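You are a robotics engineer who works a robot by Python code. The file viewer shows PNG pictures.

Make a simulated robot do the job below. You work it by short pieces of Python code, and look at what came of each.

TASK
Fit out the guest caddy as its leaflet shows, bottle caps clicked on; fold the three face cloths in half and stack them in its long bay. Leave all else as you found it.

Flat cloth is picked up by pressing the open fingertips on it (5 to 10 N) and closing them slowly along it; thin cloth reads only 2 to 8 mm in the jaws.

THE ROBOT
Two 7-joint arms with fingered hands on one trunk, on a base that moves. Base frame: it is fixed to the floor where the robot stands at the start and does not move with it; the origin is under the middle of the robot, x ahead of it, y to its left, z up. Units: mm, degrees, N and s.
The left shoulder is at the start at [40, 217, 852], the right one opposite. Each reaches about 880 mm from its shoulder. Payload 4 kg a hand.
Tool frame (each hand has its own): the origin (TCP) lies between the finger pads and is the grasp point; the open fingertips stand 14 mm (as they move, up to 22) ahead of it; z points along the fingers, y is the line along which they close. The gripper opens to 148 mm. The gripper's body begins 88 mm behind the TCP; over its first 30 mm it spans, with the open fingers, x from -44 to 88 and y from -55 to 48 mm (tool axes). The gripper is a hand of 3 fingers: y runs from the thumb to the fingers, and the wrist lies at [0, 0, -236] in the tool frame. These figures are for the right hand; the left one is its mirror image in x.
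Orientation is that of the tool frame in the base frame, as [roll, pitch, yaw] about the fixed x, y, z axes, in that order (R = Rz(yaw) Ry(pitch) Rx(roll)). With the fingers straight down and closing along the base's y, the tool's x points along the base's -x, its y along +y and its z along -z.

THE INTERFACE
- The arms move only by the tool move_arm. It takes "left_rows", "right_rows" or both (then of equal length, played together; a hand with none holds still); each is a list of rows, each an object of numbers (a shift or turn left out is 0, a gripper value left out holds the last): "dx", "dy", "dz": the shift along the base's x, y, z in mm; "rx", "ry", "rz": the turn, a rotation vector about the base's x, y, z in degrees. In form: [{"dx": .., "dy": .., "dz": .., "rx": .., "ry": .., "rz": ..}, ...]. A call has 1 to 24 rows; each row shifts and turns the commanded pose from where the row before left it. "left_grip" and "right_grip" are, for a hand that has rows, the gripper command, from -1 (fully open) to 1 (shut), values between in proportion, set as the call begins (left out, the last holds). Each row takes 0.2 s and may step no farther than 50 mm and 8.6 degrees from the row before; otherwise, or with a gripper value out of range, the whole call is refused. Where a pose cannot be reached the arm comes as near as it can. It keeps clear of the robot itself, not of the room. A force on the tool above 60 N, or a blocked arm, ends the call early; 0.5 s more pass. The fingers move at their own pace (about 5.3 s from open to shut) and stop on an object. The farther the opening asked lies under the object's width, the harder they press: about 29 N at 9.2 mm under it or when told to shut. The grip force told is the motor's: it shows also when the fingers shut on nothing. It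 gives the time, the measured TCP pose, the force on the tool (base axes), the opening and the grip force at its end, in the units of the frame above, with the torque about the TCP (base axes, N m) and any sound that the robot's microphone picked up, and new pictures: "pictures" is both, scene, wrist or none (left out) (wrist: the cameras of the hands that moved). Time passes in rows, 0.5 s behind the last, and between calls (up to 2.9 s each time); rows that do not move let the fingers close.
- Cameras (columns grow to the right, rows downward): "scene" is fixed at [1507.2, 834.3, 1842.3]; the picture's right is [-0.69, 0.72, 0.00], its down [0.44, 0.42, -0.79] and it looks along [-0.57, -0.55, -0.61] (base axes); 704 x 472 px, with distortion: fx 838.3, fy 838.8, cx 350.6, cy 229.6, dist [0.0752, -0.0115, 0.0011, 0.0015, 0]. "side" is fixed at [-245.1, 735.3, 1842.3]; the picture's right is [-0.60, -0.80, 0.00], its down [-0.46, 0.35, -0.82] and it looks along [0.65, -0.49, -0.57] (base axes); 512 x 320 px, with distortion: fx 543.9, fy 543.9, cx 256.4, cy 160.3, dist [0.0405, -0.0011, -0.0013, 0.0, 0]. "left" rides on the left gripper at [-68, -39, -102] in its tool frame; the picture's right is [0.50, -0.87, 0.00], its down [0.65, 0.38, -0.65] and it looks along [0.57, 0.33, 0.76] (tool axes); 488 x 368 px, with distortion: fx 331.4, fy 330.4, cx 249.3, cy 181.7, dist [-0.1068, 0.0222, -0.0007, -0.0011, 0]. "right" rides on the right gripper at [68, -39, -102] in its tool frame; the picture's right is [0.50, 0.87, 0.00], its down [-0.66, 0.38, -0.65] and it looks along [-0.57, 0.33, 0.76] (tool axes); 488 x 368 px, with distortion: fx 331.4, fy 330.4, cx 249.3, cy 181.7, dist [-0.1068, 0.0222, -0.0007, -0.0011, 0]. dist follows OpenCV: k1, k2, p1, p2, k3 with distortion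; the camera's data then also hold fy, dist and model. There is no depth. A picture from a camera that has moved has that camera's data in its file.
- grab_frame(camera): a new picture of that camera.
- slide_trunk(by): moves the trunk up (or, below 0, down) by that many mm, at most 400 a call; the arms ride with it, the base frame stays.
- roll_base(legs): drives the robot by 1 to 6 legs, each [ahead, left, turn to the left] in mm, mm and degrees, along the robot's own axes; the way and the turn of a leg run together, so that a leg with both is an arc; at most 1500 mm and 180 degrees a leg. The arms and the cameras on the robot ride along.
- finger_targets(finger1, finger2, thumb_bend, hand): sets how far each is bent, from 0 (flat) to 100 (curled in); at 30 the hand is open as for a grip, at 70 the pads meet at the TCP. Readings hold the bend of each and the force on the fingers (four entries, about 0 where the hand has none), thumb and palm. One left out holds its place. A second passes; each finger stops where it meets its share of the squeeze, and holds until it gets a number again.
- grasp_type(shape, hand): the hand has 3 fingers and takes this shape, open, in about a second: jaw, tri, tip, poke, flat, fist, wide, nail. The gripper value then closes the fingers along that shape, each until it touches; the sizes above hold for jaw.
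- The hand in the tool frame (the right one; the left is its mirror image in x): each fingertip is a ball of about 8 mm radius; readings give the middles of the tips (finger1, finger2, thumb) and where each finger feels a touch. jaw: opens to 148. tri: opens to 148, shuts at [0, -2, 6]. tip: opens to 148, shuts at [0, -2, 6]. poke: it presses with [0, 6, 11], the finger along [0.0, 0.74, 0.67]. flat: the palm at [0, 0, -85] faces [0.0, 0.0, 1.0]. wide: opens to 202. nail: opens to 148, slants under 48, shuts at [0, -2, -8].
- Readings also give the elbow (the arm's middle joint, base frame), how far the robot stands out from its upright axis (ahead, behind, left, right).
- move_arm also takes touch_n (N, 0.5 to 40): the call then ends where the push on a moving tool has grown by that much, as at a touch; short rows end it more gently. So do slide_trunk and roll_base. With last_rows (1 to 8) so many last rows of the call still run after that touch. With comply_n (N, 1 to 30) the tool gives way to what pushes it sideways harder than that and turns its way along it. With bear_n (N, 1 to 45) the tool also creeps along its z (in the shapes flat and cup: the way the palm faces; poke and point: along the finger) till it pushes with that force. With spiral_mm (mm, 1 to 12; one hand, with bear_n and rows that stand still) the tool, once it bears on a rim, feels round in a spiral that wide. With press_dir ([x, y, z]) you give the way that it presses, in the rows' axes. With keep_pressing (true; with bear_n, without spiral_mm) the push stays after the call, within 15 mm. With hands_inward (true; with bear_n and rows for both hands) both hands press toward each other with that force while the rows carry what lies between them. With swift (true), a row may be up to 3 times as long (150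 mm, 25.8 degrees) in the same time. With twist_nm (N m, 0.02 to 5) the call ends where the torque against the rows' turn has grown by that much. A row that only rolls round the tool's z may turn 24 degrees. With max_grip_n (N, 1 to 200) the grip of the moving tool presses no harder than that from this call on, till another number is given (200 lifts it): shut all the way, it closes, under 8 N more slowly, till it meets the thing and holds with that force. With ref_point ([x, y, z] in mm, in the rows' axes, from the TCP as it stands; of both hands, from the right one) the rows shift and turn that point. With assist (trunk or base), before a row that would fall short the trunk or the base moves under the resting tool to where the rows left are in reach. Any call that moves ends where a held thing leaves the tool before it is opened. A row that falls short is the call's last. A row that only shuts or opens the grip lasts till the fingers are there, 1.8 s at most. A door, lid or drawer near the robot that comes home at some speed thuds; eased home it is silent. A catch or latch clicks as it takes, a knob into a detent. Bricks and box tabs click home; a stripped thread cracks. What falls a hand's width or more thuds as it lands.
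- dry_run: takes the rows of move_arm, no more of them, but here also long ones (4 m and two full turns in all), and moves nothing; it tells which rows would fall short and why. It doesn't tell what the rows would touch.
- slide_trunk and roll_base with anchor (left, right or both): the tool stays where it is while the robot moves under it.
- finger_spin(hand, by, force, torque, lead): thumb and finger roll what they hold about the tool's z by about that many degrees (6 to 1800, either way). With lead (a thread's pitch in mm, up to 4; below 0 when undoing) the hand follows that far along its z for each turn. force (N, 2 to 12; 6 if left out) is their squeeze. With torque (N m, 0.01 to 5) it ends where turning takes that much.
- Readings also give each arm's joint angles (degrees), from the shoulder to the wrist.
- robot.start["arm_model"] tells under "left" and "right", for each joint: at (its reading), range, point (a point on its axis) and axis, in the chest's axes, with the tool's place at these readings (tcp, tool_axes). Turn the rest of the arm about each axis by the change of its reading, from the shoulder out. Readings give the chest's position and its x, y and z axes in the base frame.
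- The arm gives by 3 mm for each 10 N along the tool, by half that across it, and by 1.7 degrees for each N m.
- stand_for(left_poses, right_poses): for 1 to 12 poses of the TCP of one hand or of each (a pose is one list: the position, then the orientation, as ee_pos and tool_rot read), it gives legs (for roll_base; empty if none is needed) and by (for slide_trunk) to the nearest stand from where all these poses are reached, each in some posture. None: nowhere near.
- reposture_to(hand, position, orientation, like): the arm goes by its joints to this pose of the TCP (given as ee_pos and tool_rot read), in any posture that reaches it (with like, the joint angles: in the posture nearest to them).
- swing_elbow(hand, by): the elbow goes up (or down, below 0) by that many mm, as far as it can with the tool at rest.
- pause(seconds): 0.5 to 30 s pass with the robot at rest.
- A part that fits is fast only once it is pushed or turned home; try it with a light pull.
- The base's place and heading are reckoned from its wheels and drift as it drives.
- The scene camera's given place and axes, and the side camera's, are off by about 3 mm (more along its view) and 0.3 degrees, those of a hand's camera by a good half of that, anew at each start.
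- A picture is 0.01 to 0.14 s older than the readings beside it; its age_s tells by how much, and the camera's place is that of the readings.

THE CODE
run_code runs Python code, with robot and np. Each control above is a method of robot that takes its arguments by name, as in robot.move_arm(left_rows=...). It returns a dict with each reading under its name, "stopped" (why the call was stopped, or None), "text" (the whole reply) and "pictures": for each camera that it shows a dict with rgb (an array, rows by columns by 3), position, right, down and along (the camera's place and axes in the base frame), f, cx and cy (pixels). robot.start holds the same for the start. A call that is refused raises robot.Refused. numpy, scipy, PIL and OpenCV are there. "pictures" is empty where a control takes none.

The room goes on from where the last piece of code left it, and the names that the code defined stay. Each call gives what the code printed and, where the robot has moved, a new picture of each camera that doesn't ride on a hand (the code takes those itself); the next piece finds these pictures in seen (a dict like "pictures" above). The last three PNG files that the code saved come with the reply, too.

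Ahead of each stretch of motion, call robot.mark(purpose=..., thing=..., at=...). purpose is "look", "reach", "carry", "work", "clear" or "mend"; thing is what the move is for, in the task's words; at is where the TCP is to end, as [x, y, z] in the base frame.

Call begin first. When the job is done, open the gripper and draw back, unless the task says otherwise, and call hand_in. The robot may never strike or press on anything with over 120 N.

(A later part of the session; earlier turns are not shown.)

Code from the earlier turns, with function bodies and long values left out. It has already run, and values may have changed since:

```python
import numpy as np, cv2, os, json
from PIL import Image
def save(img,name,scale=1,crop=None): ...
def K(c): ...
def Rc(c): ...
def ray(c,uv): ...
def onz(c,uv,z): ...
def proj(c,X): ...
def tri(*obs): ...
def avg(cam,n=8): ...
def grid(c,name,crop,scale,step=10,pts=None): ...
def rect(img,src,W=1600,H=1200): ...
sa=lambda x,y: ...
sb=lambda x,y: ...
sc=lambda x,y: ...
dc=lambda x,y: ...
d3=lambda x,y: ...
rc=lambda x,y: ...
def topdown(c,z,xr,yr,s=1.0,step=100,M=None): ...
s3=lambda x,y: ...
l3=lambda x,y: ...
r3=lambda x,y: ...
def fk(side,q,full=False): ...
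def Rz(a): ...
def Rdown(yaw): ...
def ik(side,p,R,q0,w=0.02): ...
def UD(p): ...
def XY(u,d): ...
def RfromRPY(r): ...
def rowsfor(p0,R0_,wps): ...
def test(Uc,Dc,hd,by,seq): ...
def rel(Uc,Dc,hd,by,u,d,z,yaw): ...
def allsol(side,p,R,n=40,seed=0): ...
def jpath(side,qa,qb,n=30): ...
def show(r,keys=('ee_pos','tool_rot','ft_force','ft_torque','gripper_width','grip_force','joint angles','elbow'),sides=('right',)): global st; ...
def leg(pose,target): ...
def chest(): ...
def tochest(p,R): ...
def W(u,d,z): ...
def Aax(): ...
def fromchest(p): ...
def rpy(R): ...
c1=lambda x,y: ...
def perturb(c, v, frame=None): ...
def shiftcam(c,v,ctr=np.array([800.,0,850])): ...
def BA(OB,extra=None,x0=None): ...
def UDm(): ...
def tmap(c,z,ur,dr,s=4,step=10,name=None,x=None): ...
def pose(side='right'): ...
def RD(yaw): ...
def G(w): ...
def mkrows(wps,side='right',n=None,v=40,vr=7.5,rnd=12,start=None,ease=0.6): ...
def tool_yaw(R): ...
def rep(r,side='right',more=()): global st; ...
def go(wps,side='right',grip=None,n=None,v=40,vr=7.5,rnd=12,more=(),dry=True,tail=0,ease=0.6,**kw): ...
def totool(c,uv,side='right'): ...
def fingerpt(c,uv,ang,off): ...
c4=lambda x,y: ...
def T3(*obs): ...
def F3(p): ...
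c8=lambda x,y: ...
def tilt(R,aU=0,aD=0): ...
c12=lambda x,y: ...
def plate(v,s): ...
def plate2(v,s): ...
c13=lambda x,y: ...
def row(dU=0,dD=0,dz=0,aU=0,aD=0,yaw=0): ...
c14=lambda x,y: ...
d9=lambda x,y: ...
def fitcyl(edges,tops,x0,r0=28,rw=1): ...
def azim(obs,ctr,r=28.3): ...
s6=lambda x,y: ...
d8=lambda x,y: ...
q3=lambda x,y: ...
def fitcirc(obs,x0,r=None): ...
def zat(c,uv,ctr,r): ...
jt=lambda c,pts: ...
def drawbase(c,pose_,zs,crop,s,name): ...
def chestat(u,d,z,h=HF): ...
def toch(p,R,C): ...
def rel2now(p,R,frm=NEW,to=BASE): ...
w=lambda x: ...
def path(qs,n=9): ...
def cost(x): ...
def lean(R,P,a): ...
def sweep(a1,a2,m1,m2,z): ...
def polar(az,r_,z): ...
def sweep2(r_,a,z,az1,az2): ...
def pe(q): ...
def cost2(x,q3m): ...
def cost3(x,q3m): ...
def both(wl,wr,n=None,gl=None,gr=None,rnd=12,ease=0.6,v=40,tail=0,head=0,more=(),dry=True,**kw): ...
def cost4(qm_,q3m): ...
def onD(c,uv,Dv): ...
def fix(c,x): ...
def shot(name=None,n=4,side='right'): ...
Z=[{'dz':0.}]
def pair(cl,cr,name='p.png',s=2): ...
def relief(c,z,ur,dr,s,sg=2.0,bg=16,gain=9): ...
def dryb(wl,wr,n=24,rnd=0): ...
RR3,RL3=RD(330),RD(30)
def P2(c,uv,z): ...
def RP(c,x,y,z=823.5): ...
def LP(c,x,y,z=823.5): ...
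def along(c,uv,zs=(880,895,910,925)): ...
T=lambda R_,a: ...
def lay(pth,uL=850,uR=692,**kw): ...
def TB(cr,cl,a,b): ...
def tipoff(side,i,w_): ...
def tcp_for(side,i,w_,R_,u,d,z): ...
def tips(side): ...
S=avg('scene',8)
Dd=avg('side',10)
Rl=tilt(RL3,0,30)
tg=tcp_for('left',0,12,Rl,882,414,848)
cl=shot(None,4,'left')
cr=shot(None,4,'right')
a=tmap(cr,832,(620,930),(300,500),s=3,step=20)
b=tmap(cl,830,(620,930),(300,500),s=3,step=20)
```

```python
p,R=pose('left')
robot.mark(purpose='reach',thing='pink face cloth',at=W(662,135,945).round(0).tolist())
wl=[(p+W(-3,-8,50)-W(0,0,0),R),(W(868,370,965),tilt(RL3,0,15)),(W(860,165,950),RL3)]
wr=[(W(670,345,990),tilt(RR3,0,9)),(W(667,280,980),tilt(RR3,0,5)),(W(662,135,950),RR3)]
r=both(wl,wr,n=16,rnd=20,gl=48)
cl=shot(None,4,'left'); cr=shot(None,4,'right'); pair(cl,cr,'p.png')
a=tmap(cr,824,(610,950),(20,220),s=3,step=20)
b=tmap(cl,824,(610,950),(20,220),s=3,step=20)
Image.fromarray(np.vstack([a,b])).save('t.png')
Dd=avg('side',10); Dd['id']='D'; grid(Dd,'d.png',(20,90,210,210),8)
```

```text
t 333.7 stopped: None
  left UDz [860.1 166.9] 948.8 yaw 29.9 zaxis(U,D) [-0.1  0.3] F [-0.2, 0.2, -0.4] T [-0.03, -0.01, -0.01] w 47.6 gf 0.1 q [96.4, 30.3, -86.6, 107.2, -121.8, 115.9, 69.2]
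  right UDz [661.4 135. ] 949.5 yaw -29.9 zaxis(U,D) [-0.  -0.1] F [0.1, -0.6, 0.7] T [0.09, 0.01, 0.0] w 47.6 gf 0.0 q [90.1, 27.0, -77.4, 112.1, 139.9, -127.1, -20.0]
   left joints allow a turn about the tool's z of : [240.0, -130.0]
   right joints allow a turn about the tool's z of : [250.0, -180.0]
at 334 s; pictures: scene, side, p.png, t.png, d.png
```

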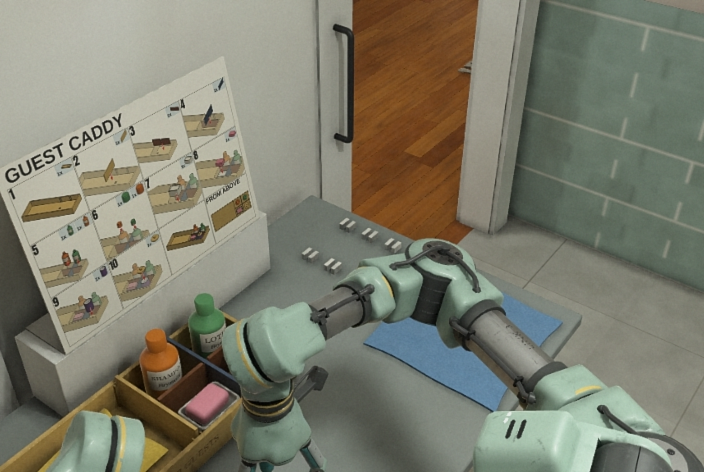

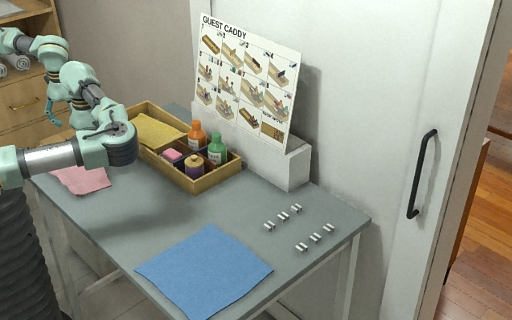

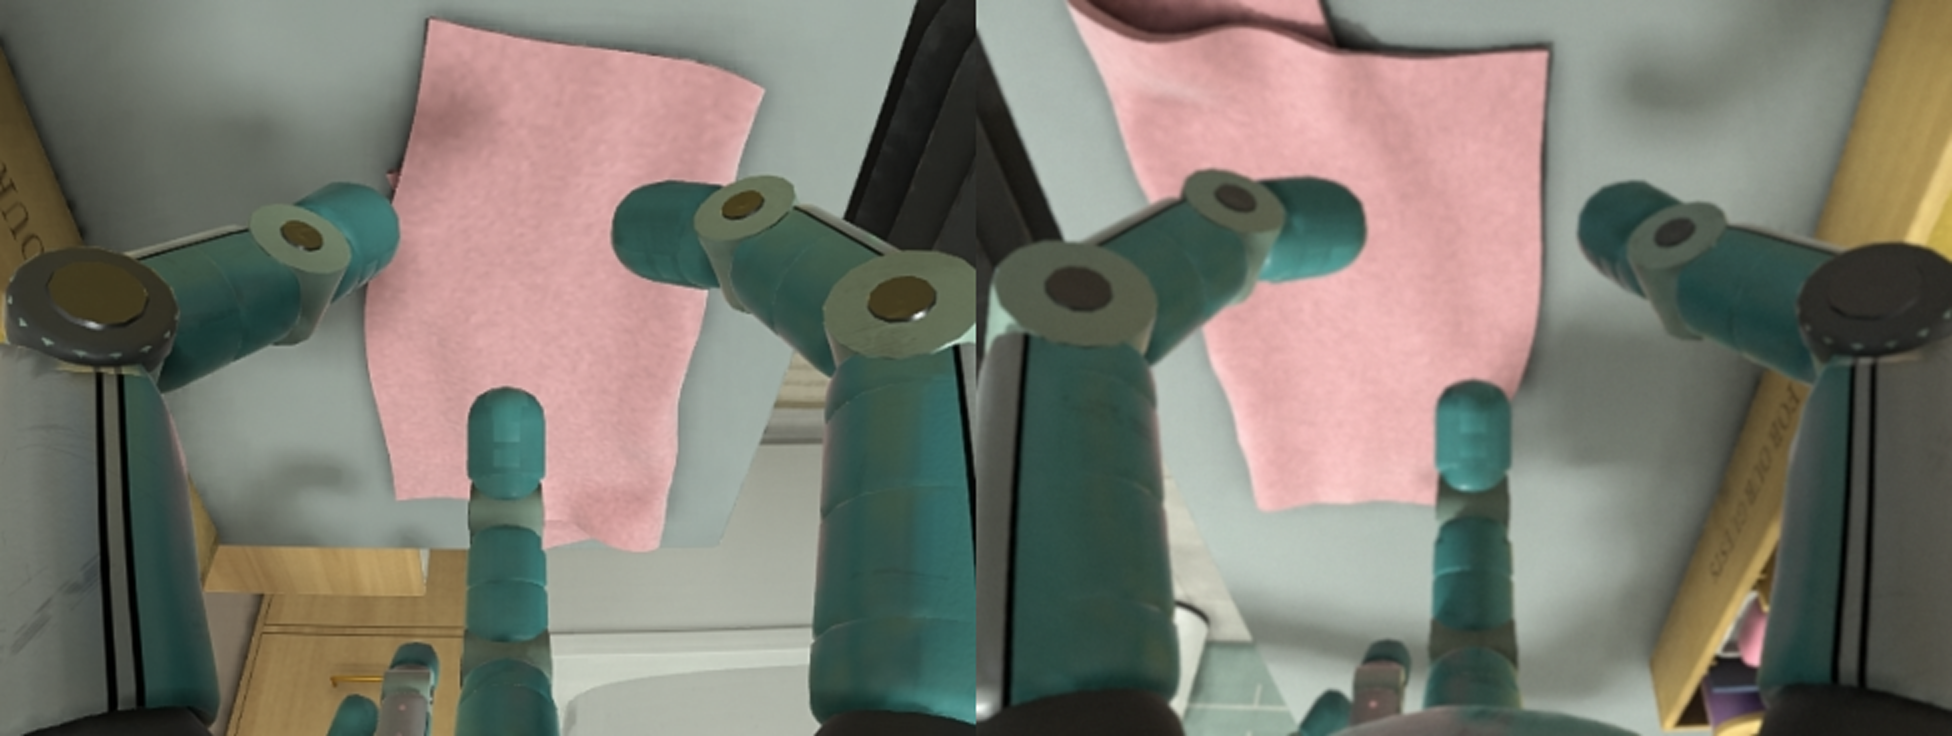

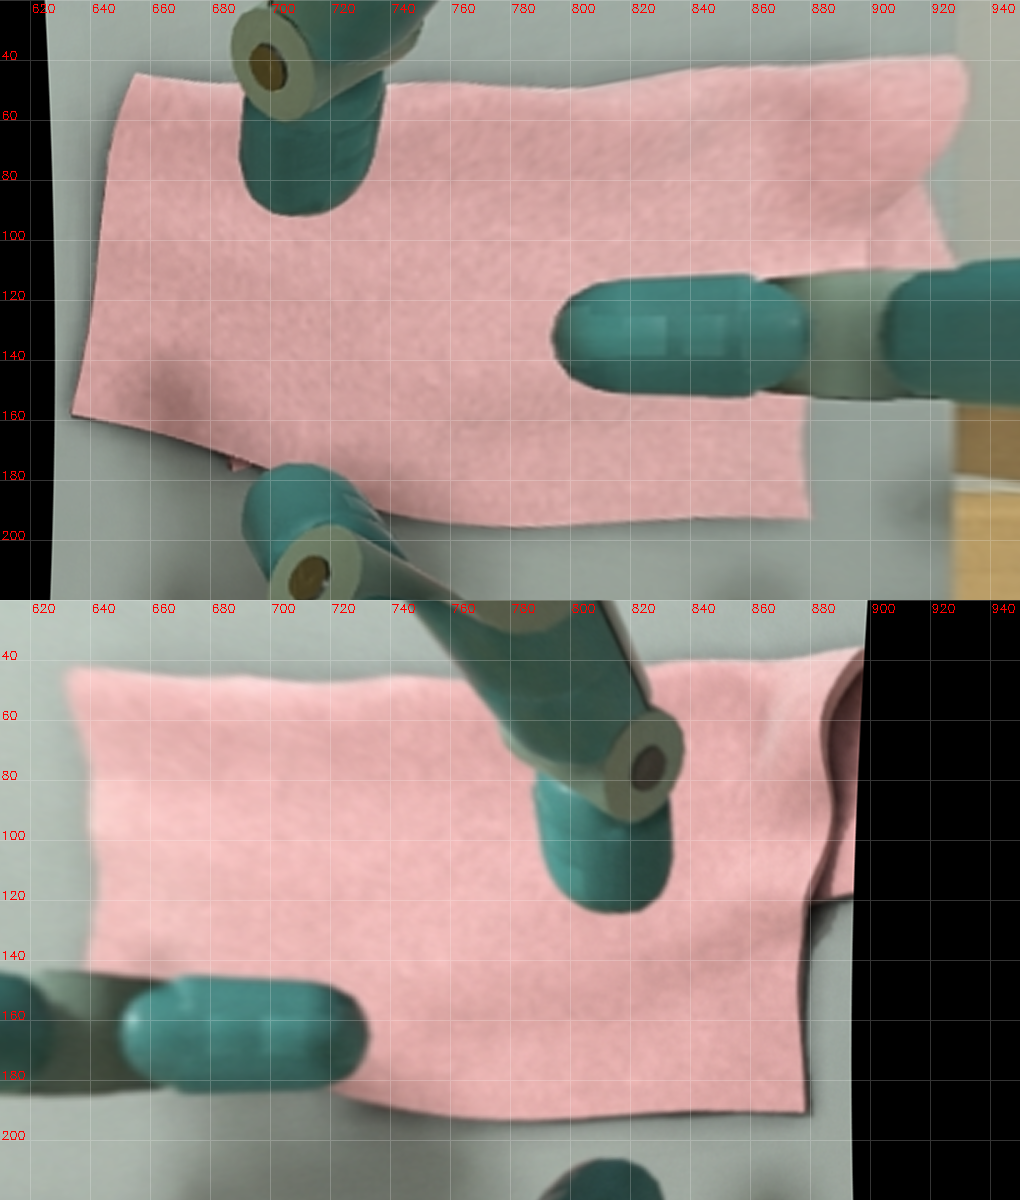

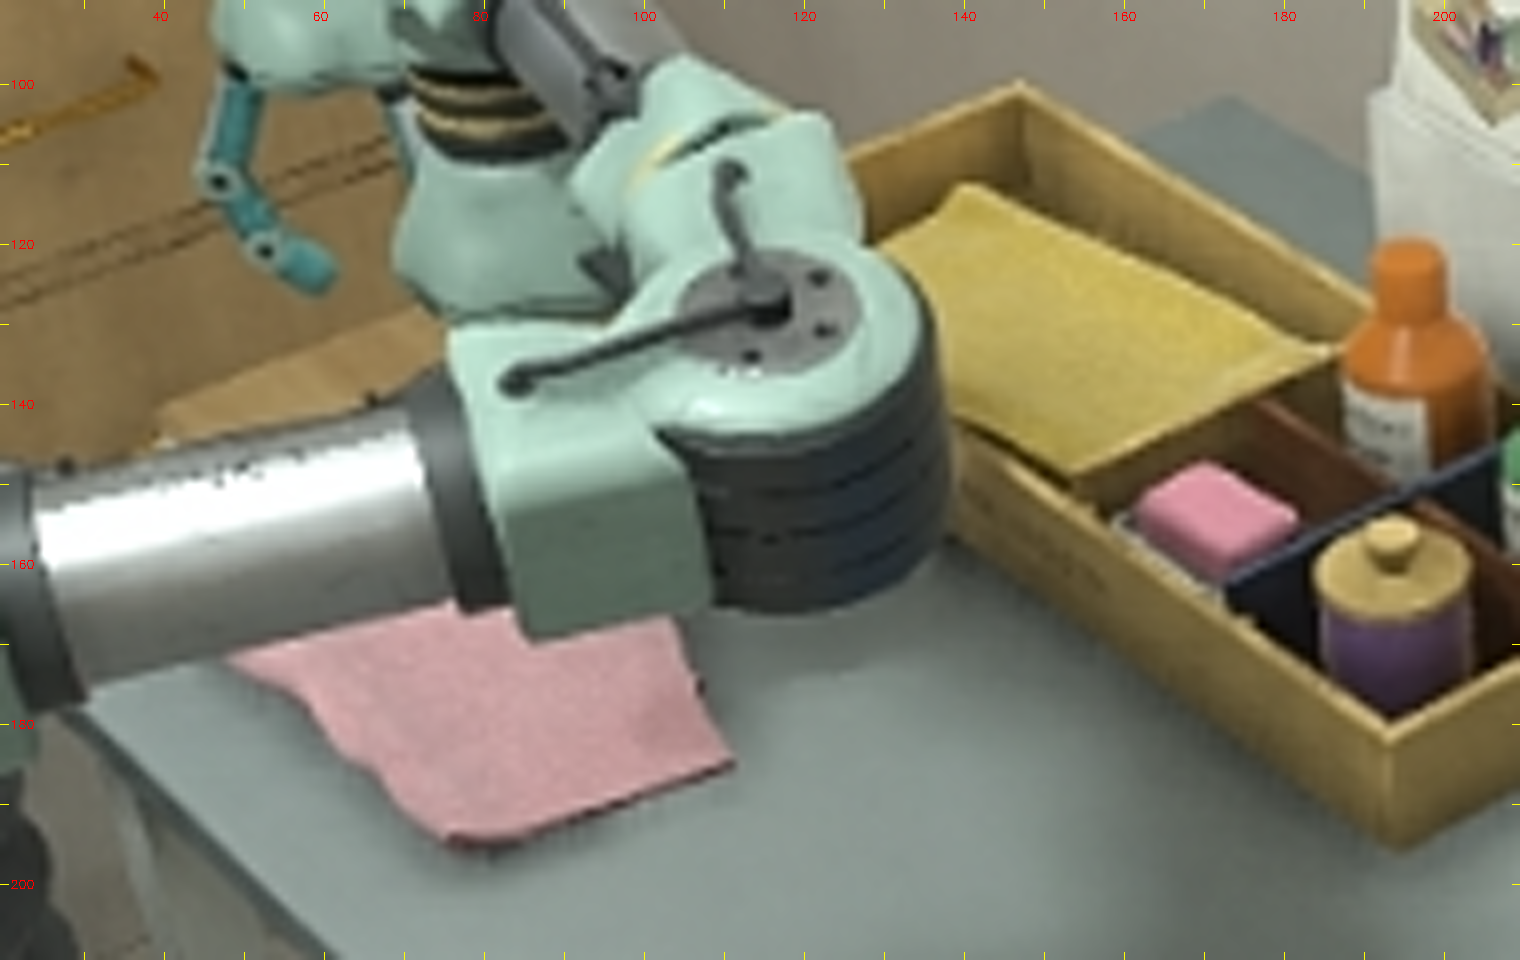

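```python
Rr=Rz(-11.5)@RR3
print('thumb dir',UD(W(0,0,0)+Rr@tipoff('right',2,42)),UD(W(0,0,0)+(Rz(11.5)@RR3)@tipoff('right',2,42)))
print([ (UD(W(856.5,160,838)+RL3@tipoff('left',i,42))) for i in range(3)])
```

```text
thumb dir [-19.2  21.7] [-9.2 27.5]
[array([871. , 134.9]), array([827.5, 160. ]), array([871. , 185.1])]
at 334 s; pictures: none, as the robot has not moved
```

```python
print([ (UD(W(661,132,838)+Rr@tipoff('right',i,42))) for i in range(3)])
robot.mark(purpose='reach',thing='pink face cloth',at=W(661,132,838).round(0).tolist())
r=both([(W(856.5,160,870),RL3),(W(856.5,160,843),RL3)],[(W(661,132,870),Rr),(W(661,132,843),Rr)],n=8,gl=42,gr=42,rnd=6)
r=rep(robot.move_arm(left_rows=Z*5,right_rows=Z*5,bear_n=9),'both')
print(tips('left'),tips('right'))
cl=shot(None,3,'left'); cr=shot(None,3,'right'); pair(cl,cr,'p.png')
```

```text
[array([651.8, 104.5]), array([689.4, 137.8]), array([641.8, 153.7])]
t 335.9 stopped: None
  left UDz [856.1 159.3] 842.9 yaw 29.9 zaxis(U,D) [-0. -0.] F [-0.7, 0.3, 0.3] T [-0.06, -0.12, 0.0] w 42.0 gf 0.2 q [84.0, 30.1, -89.4, 109.1, -130.7, 108.6, 74.6]
  right UDz [660.7 131.8] 843.4 yaw -41.5 zaxis(U,D) [ 0.2 -0.1] F [0.1, -0.1, 1.0] T [0.03, -0.01, 0.02] w 41.6 gf 0.0 q [75.1, 27.5, -78.0, 113.6, 122.5, -123.5, -12.4]
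   left joints allow a turn about the tool's z of : [260.0, -120.0]
   right joints allow a turn about the tool's z of : [220.0, -180.0]
t 337.5 stopped: None
  left UDz [855.9 159.8] 836.6 yaw 30.0 zaxis(U,D) [-0.1  0. ] F [-0.8, 2.3, 10.4] T [-0.14, -0.04, 0.03] w 41.6 gf 0.1 q [83.3, 30.1, -89.7, 108.5, -131.1, 107.9, 74.5]
  right UDz [661.2 131.9] 838.9 yaw -41.4 zaxis(U,D) [0.5 0. ] F [0.0, 0.4, 6.1] T [0.0, -0.1, 0.01] w 42.8 gf 0.1 q [74.2, 27.5, -77.8, 113.2, 121.4, -123.2, -13.2]
   left_mean force : [-0.48, 1.29, 5.9]
   right_mean force : [0.04, -0.31, 4.12]
   left joints allow a turn about the tool's z of : [260.0, -120.0]
   right joints allow a turn about the tool's z of : [200.0, -180.0]
[([870.0, 133.9], 830.6), ([827.4, 160.3], 830.6), ([869.9, 184.2], 829.7)] [([652.3, 104.3], 832.3), ([689.0, 137.7], 834.2), ([642.5, 153.5], 832.7)]
at 338 s; pictures: scene, side, p.png
```

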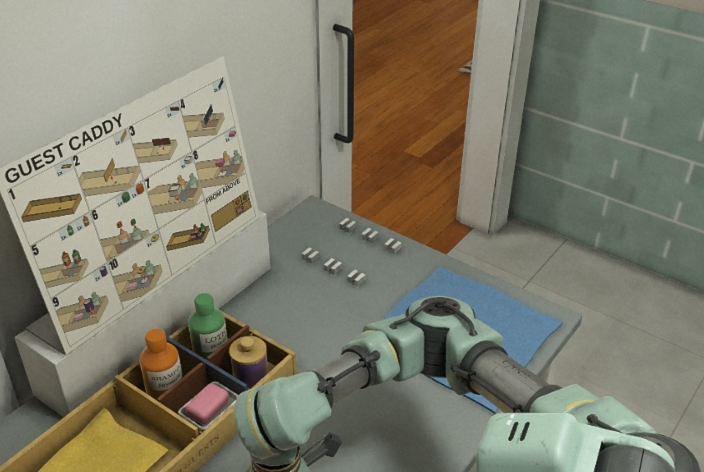

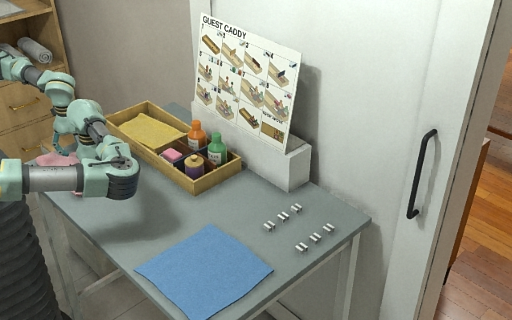

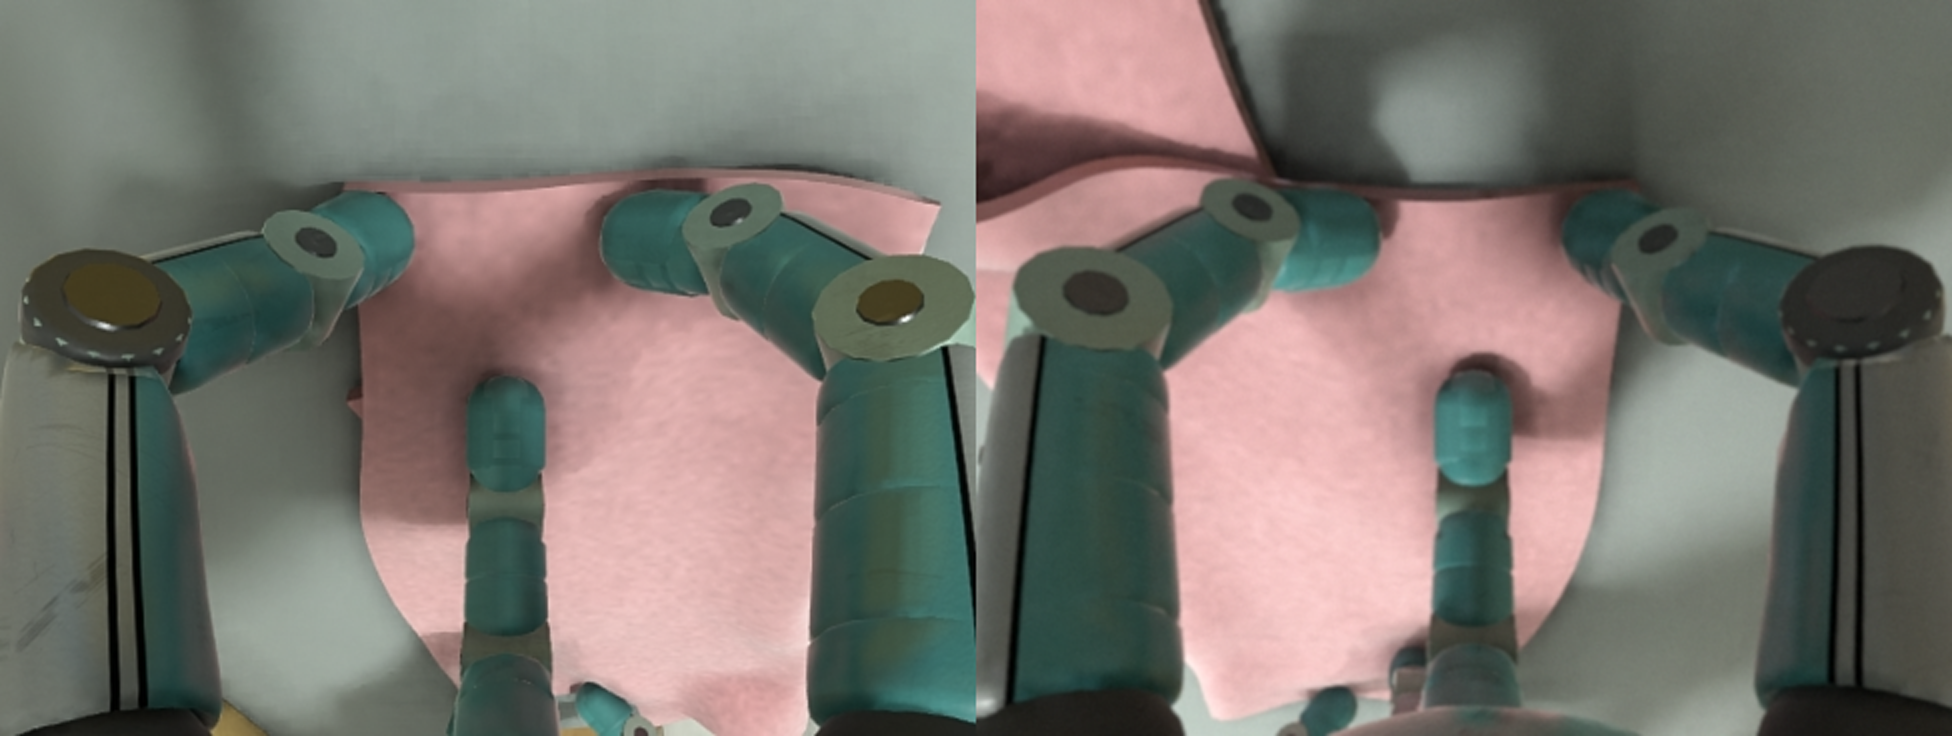

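```python
robot.mark(purpose='work',thing='pink face cloth',at=W(665,133,838).round(0).tolist())
r=rep(robot.move_arm(left_rows=Z*3,right_rows=[row(aU=1.5)]+Z*2,bear_n=10),'both'); print(tips('right'))
rl=[row(dU=-32/7,dD=-1/7)]*7+Z*3
rr=[row(dU=4/7,dD=.8/7)]*4+[row(dU=4/7,dD=.8/7,aU=-.5)]*3+Z*3
r=rep(robot.move_arm(left_rows=rl,right_rows=rr,left_grip=G(1),right_grip=G(1),max_grip_n=16,bear_n=10),'both')
cl=shot(None,3,'left'); cr=shot(None,3,'right'); pair(cl,cr,'p.png')
```

```text
t 338.4 stopped: None
  left UDz [855.8 159.6] 836.8 yaw 29.8 zaxis(U,D) [-0.1 -0. ] F [-0.7, 1.9, 9.7] T [-0.05, 0.0, 0.02] w 42.4 gf 0.1 q [83.2, 30.1, -89.6, 108.4, -131.1, 107.8, 74.5]
  right UDz [661.2 131.9] 838.5 yaw -41.4 zaxis(U,D) [1.9 0.1] F [-0.4, 1.0, 10.1] T [-0.01, -0.14, 0.0] w 42.0 gf 0.1 q [73.1, 28.2, -76.5, 113.5, 120.6, -122.4, -14.4]
   left_mean force : [-1.0, 2.0, 9.6]
   right_mean force : [-0.33, 0.8, 9.81]
   left joints allow a turn about the tool's z of : [260.0, -120.0]
   right joints allow a turn about the tool's z of : [200.0, -180.0]
[([652.5, 104.3], 831.7), ([688.8, 137.1], 833.4), ([642.6, 153.5], 831.8)]
t 341.0 stopped: None
  left UDz [825.3 160.4] 836.1 yaw 30.1 zaxis(U,D) [0.1 0.3] F [2.9, -1.0, 6.5] T [-0.24, -0.06, 0.03] w 13.6 gf 15.8 q [83.2, 25.3, -89.6, 106.5, -131.9, 108.5, 77.0]
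  right UDz [665.5 133.1] 836.4 yaw -41.3 zaxis(U,D) [0.4 0.2] F [0.8, -0.4, 5.2] T [0.05, -0.12, 0.0] w 11.2 gf 15.9 q [74.1, 26.9, -78.2, 112.9, 120.9, -123.0, -13.0]
   left_mean force : [4.81, 0.47, 8.47]
   right_mean force : [-0.29, -0.22, 7.61]
   left joints allow a turn about the tool's z of : [260.0, -120.0]
   right joints allow a turn about the tool's z of : [200.0, -180.0]
at 341 s; pictures: scene, side, p.png
```

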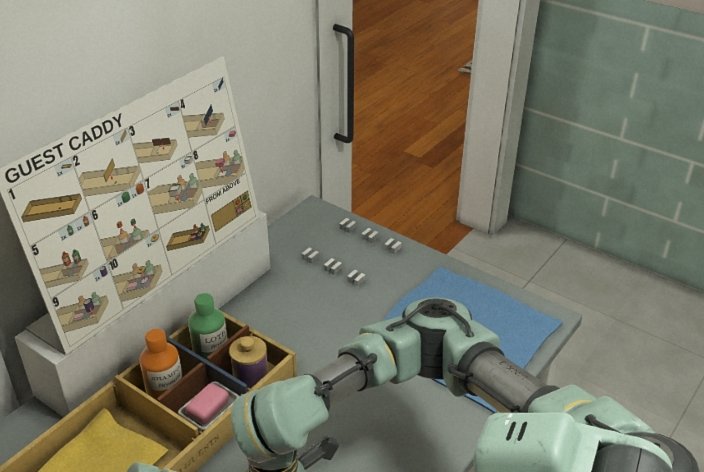

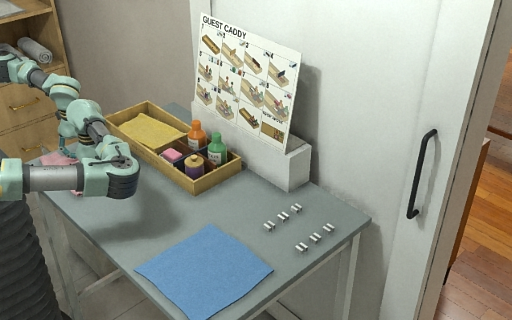

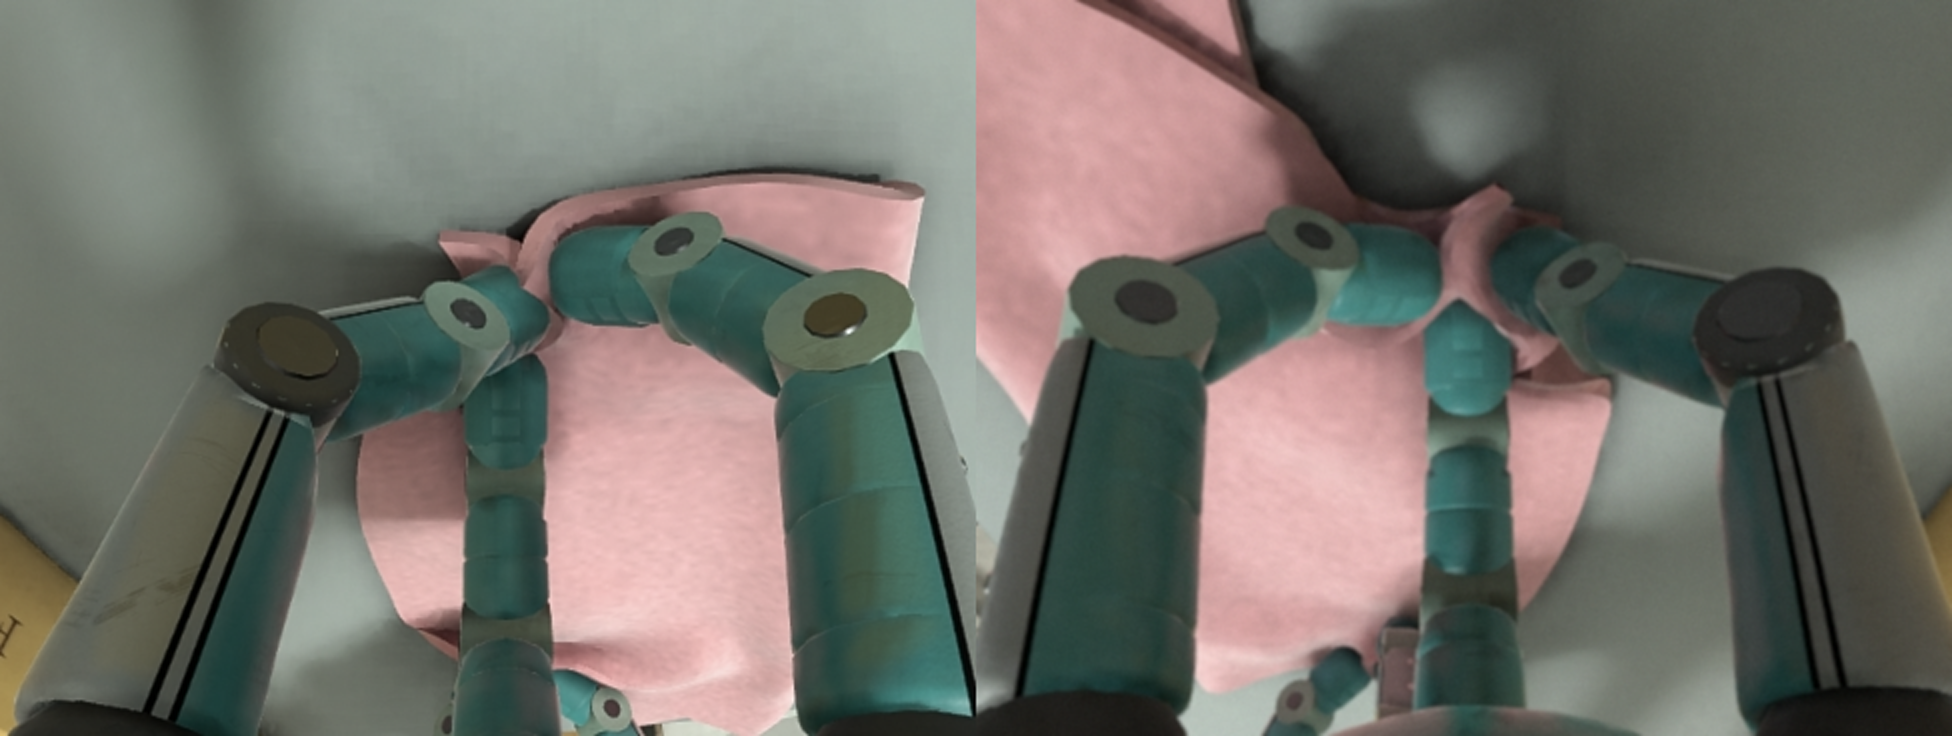

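```python
robot.mark(purpose='carry',thing='pink face cloth',at=W(667,136,905).round(0).tolist())
r=both([(W(827,154,906),RL3)],[(W(666,136,906),Rz(-8)@RR3)],n=7,max_grip_n=21)
cl=shot(None,3,'left'); cr=shot(None,3,'right'); pair(cl,cr,'p.png')
Dd=avg('side',8); Dd['id']='D'; grid(Dd,'d.png',(10,110,150,210),9)
```

```text
t 342.9 stopped: None
  left UDz [825.8 152.2] 902.4 yaw 30.0 zaxis(U,D) [ 0.1 -0.6] F [-0.9, 0.9, -0.5] T [-0.16, -0.12, 0.01] w 12.0 gf 20.6 q [90.3, 25.7, -86.7, 108.3, -126.0, 114.2, 75.5]
  right UDz [665.2 135.1] 904.2 yaw -38.1 zaxis(U,D) [-0.4 -0.3] F [0.1, -0.3, 0.6] T [0.04, 0.0, 0.0] w 10.8 gf 21.1 q [85.1, 26.5, -79.4, 112.5, 132.4, -124.1, -13.7]
   left joints allow a turn about the tool's z of : [250.0, -120.0]
   right joints allow a turn about the tool's z of : [240.0, -180.0]
at 343 s; pictures: scene, side, p.png, d.png
```

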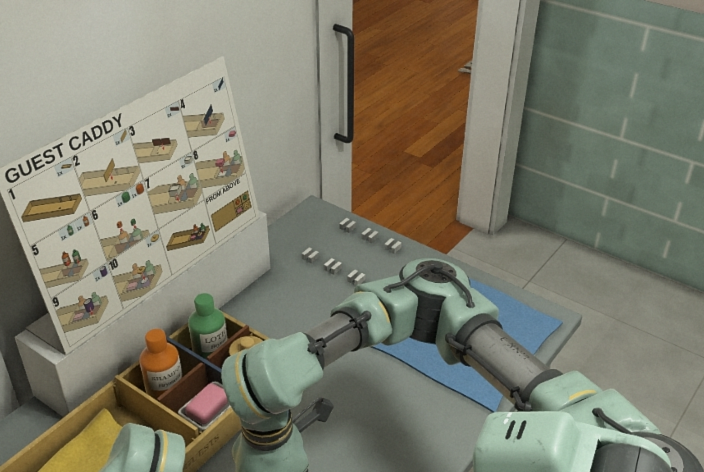

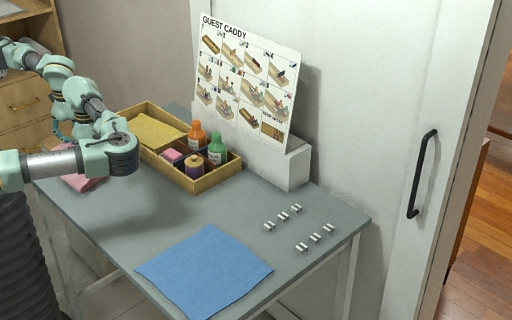

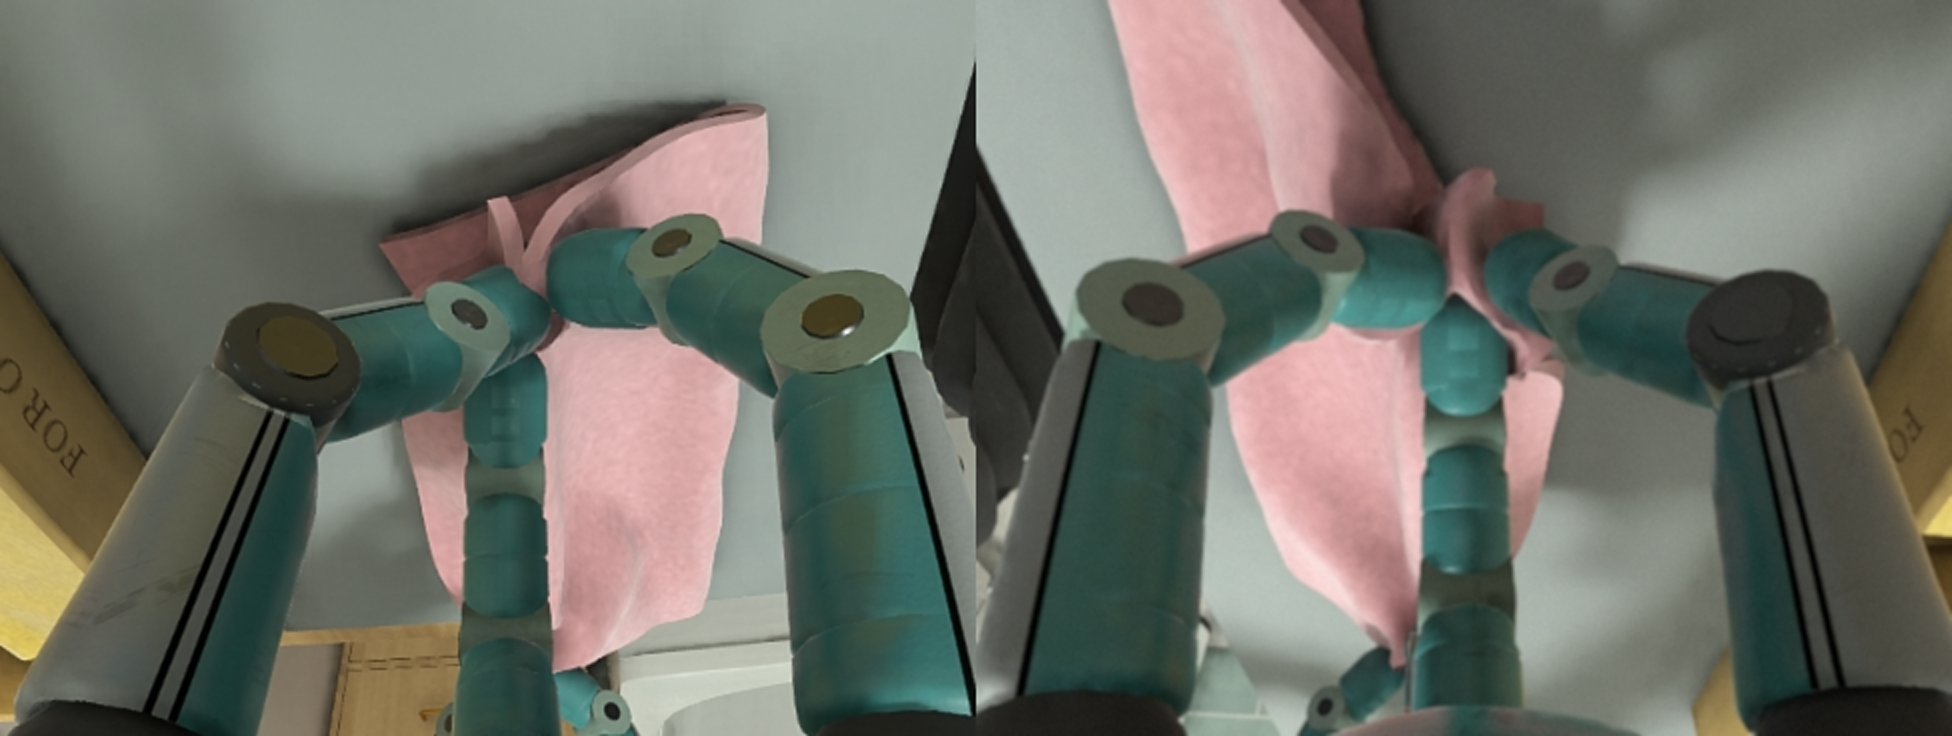

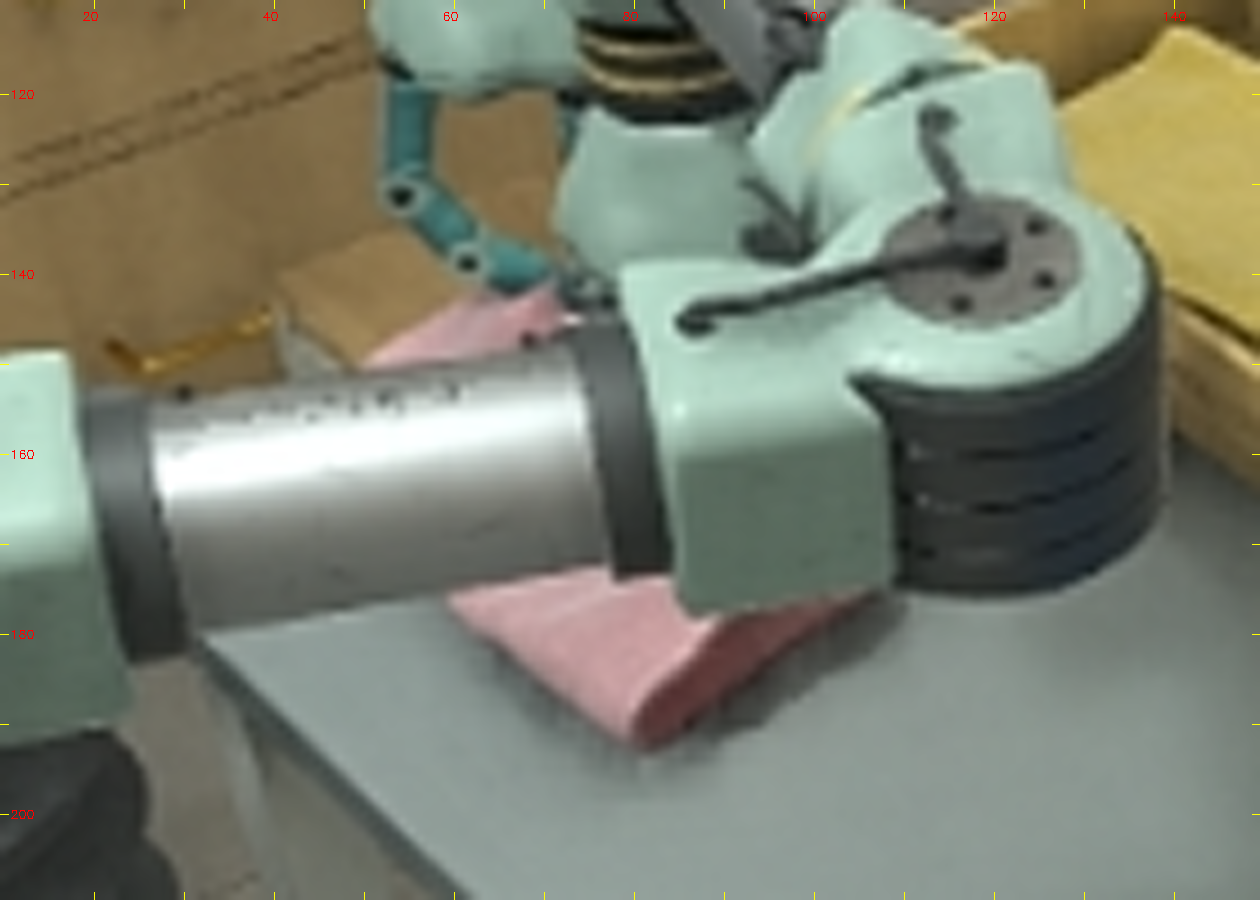

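```python
robot.mark(purpose='carry',thing='pink face cloth',at=W(690,215,1115).round(0).tolist())
r=both([(W(845,150,1010),RL3),(W(851,165,1085),tilt(RL3,0,4)),(W(851,215,1115),tilt(RL3,0,8))],[(W(684,146,1010),Rz(-3)@RR3),(W(690,165,1085),tilt(RR3,0,4)),(W(690,215,1115),tilt(RR3,0,8))],n=14,rnd=20,tail=2)
cl=shot(None,3,'left'); cr=shot(None,3,'right'); pair(cl,cr,'p.png')
Dd=avg('side',8); Dd['id']='D'; grid(Dd,'d.png',(10,50,190,210),7)
S=avg('scene',6); S['id']='S'; grid(S,'s.png',(0,280,330,472),4)
```

```text
t 346.5 stopped: None
  left UDz [851.2 215.6] 1114.9 yaw 30.3 zaxis(U,D) [0.1 8.3] F [-0.6, 1.2, -0.1] T [-0.19, -0.05, 0.02] w 11.6 gf 21.2 q [116.2, 24.5, -87.1, 89.4, -117.8, 124.9, 53.6]
  right UDz [690.5 215.8] 1115.7 yaw -30.1 zaxis(U,D) [-0.  8.] F [-0.4, 0.0, -0.1] T [0.0, -0.08, 0.03] w 10.8 gf 21.0 q [110.6, 17.5, -78.0, 85.1, 151.1, -135.0, -29.9]
   left_mean force : [-0.47, 1.18, -0.13]
   right_mean force : [-0.33, -0.07, -0.03]
   left joints allow a turn about the tool's z of : [230.0, -140.0]
   right joints allow a turn about the tool's z of : [250.0, -160.0]
at 350 s; pictures: scene, side, p.png, d.png, s.png
```

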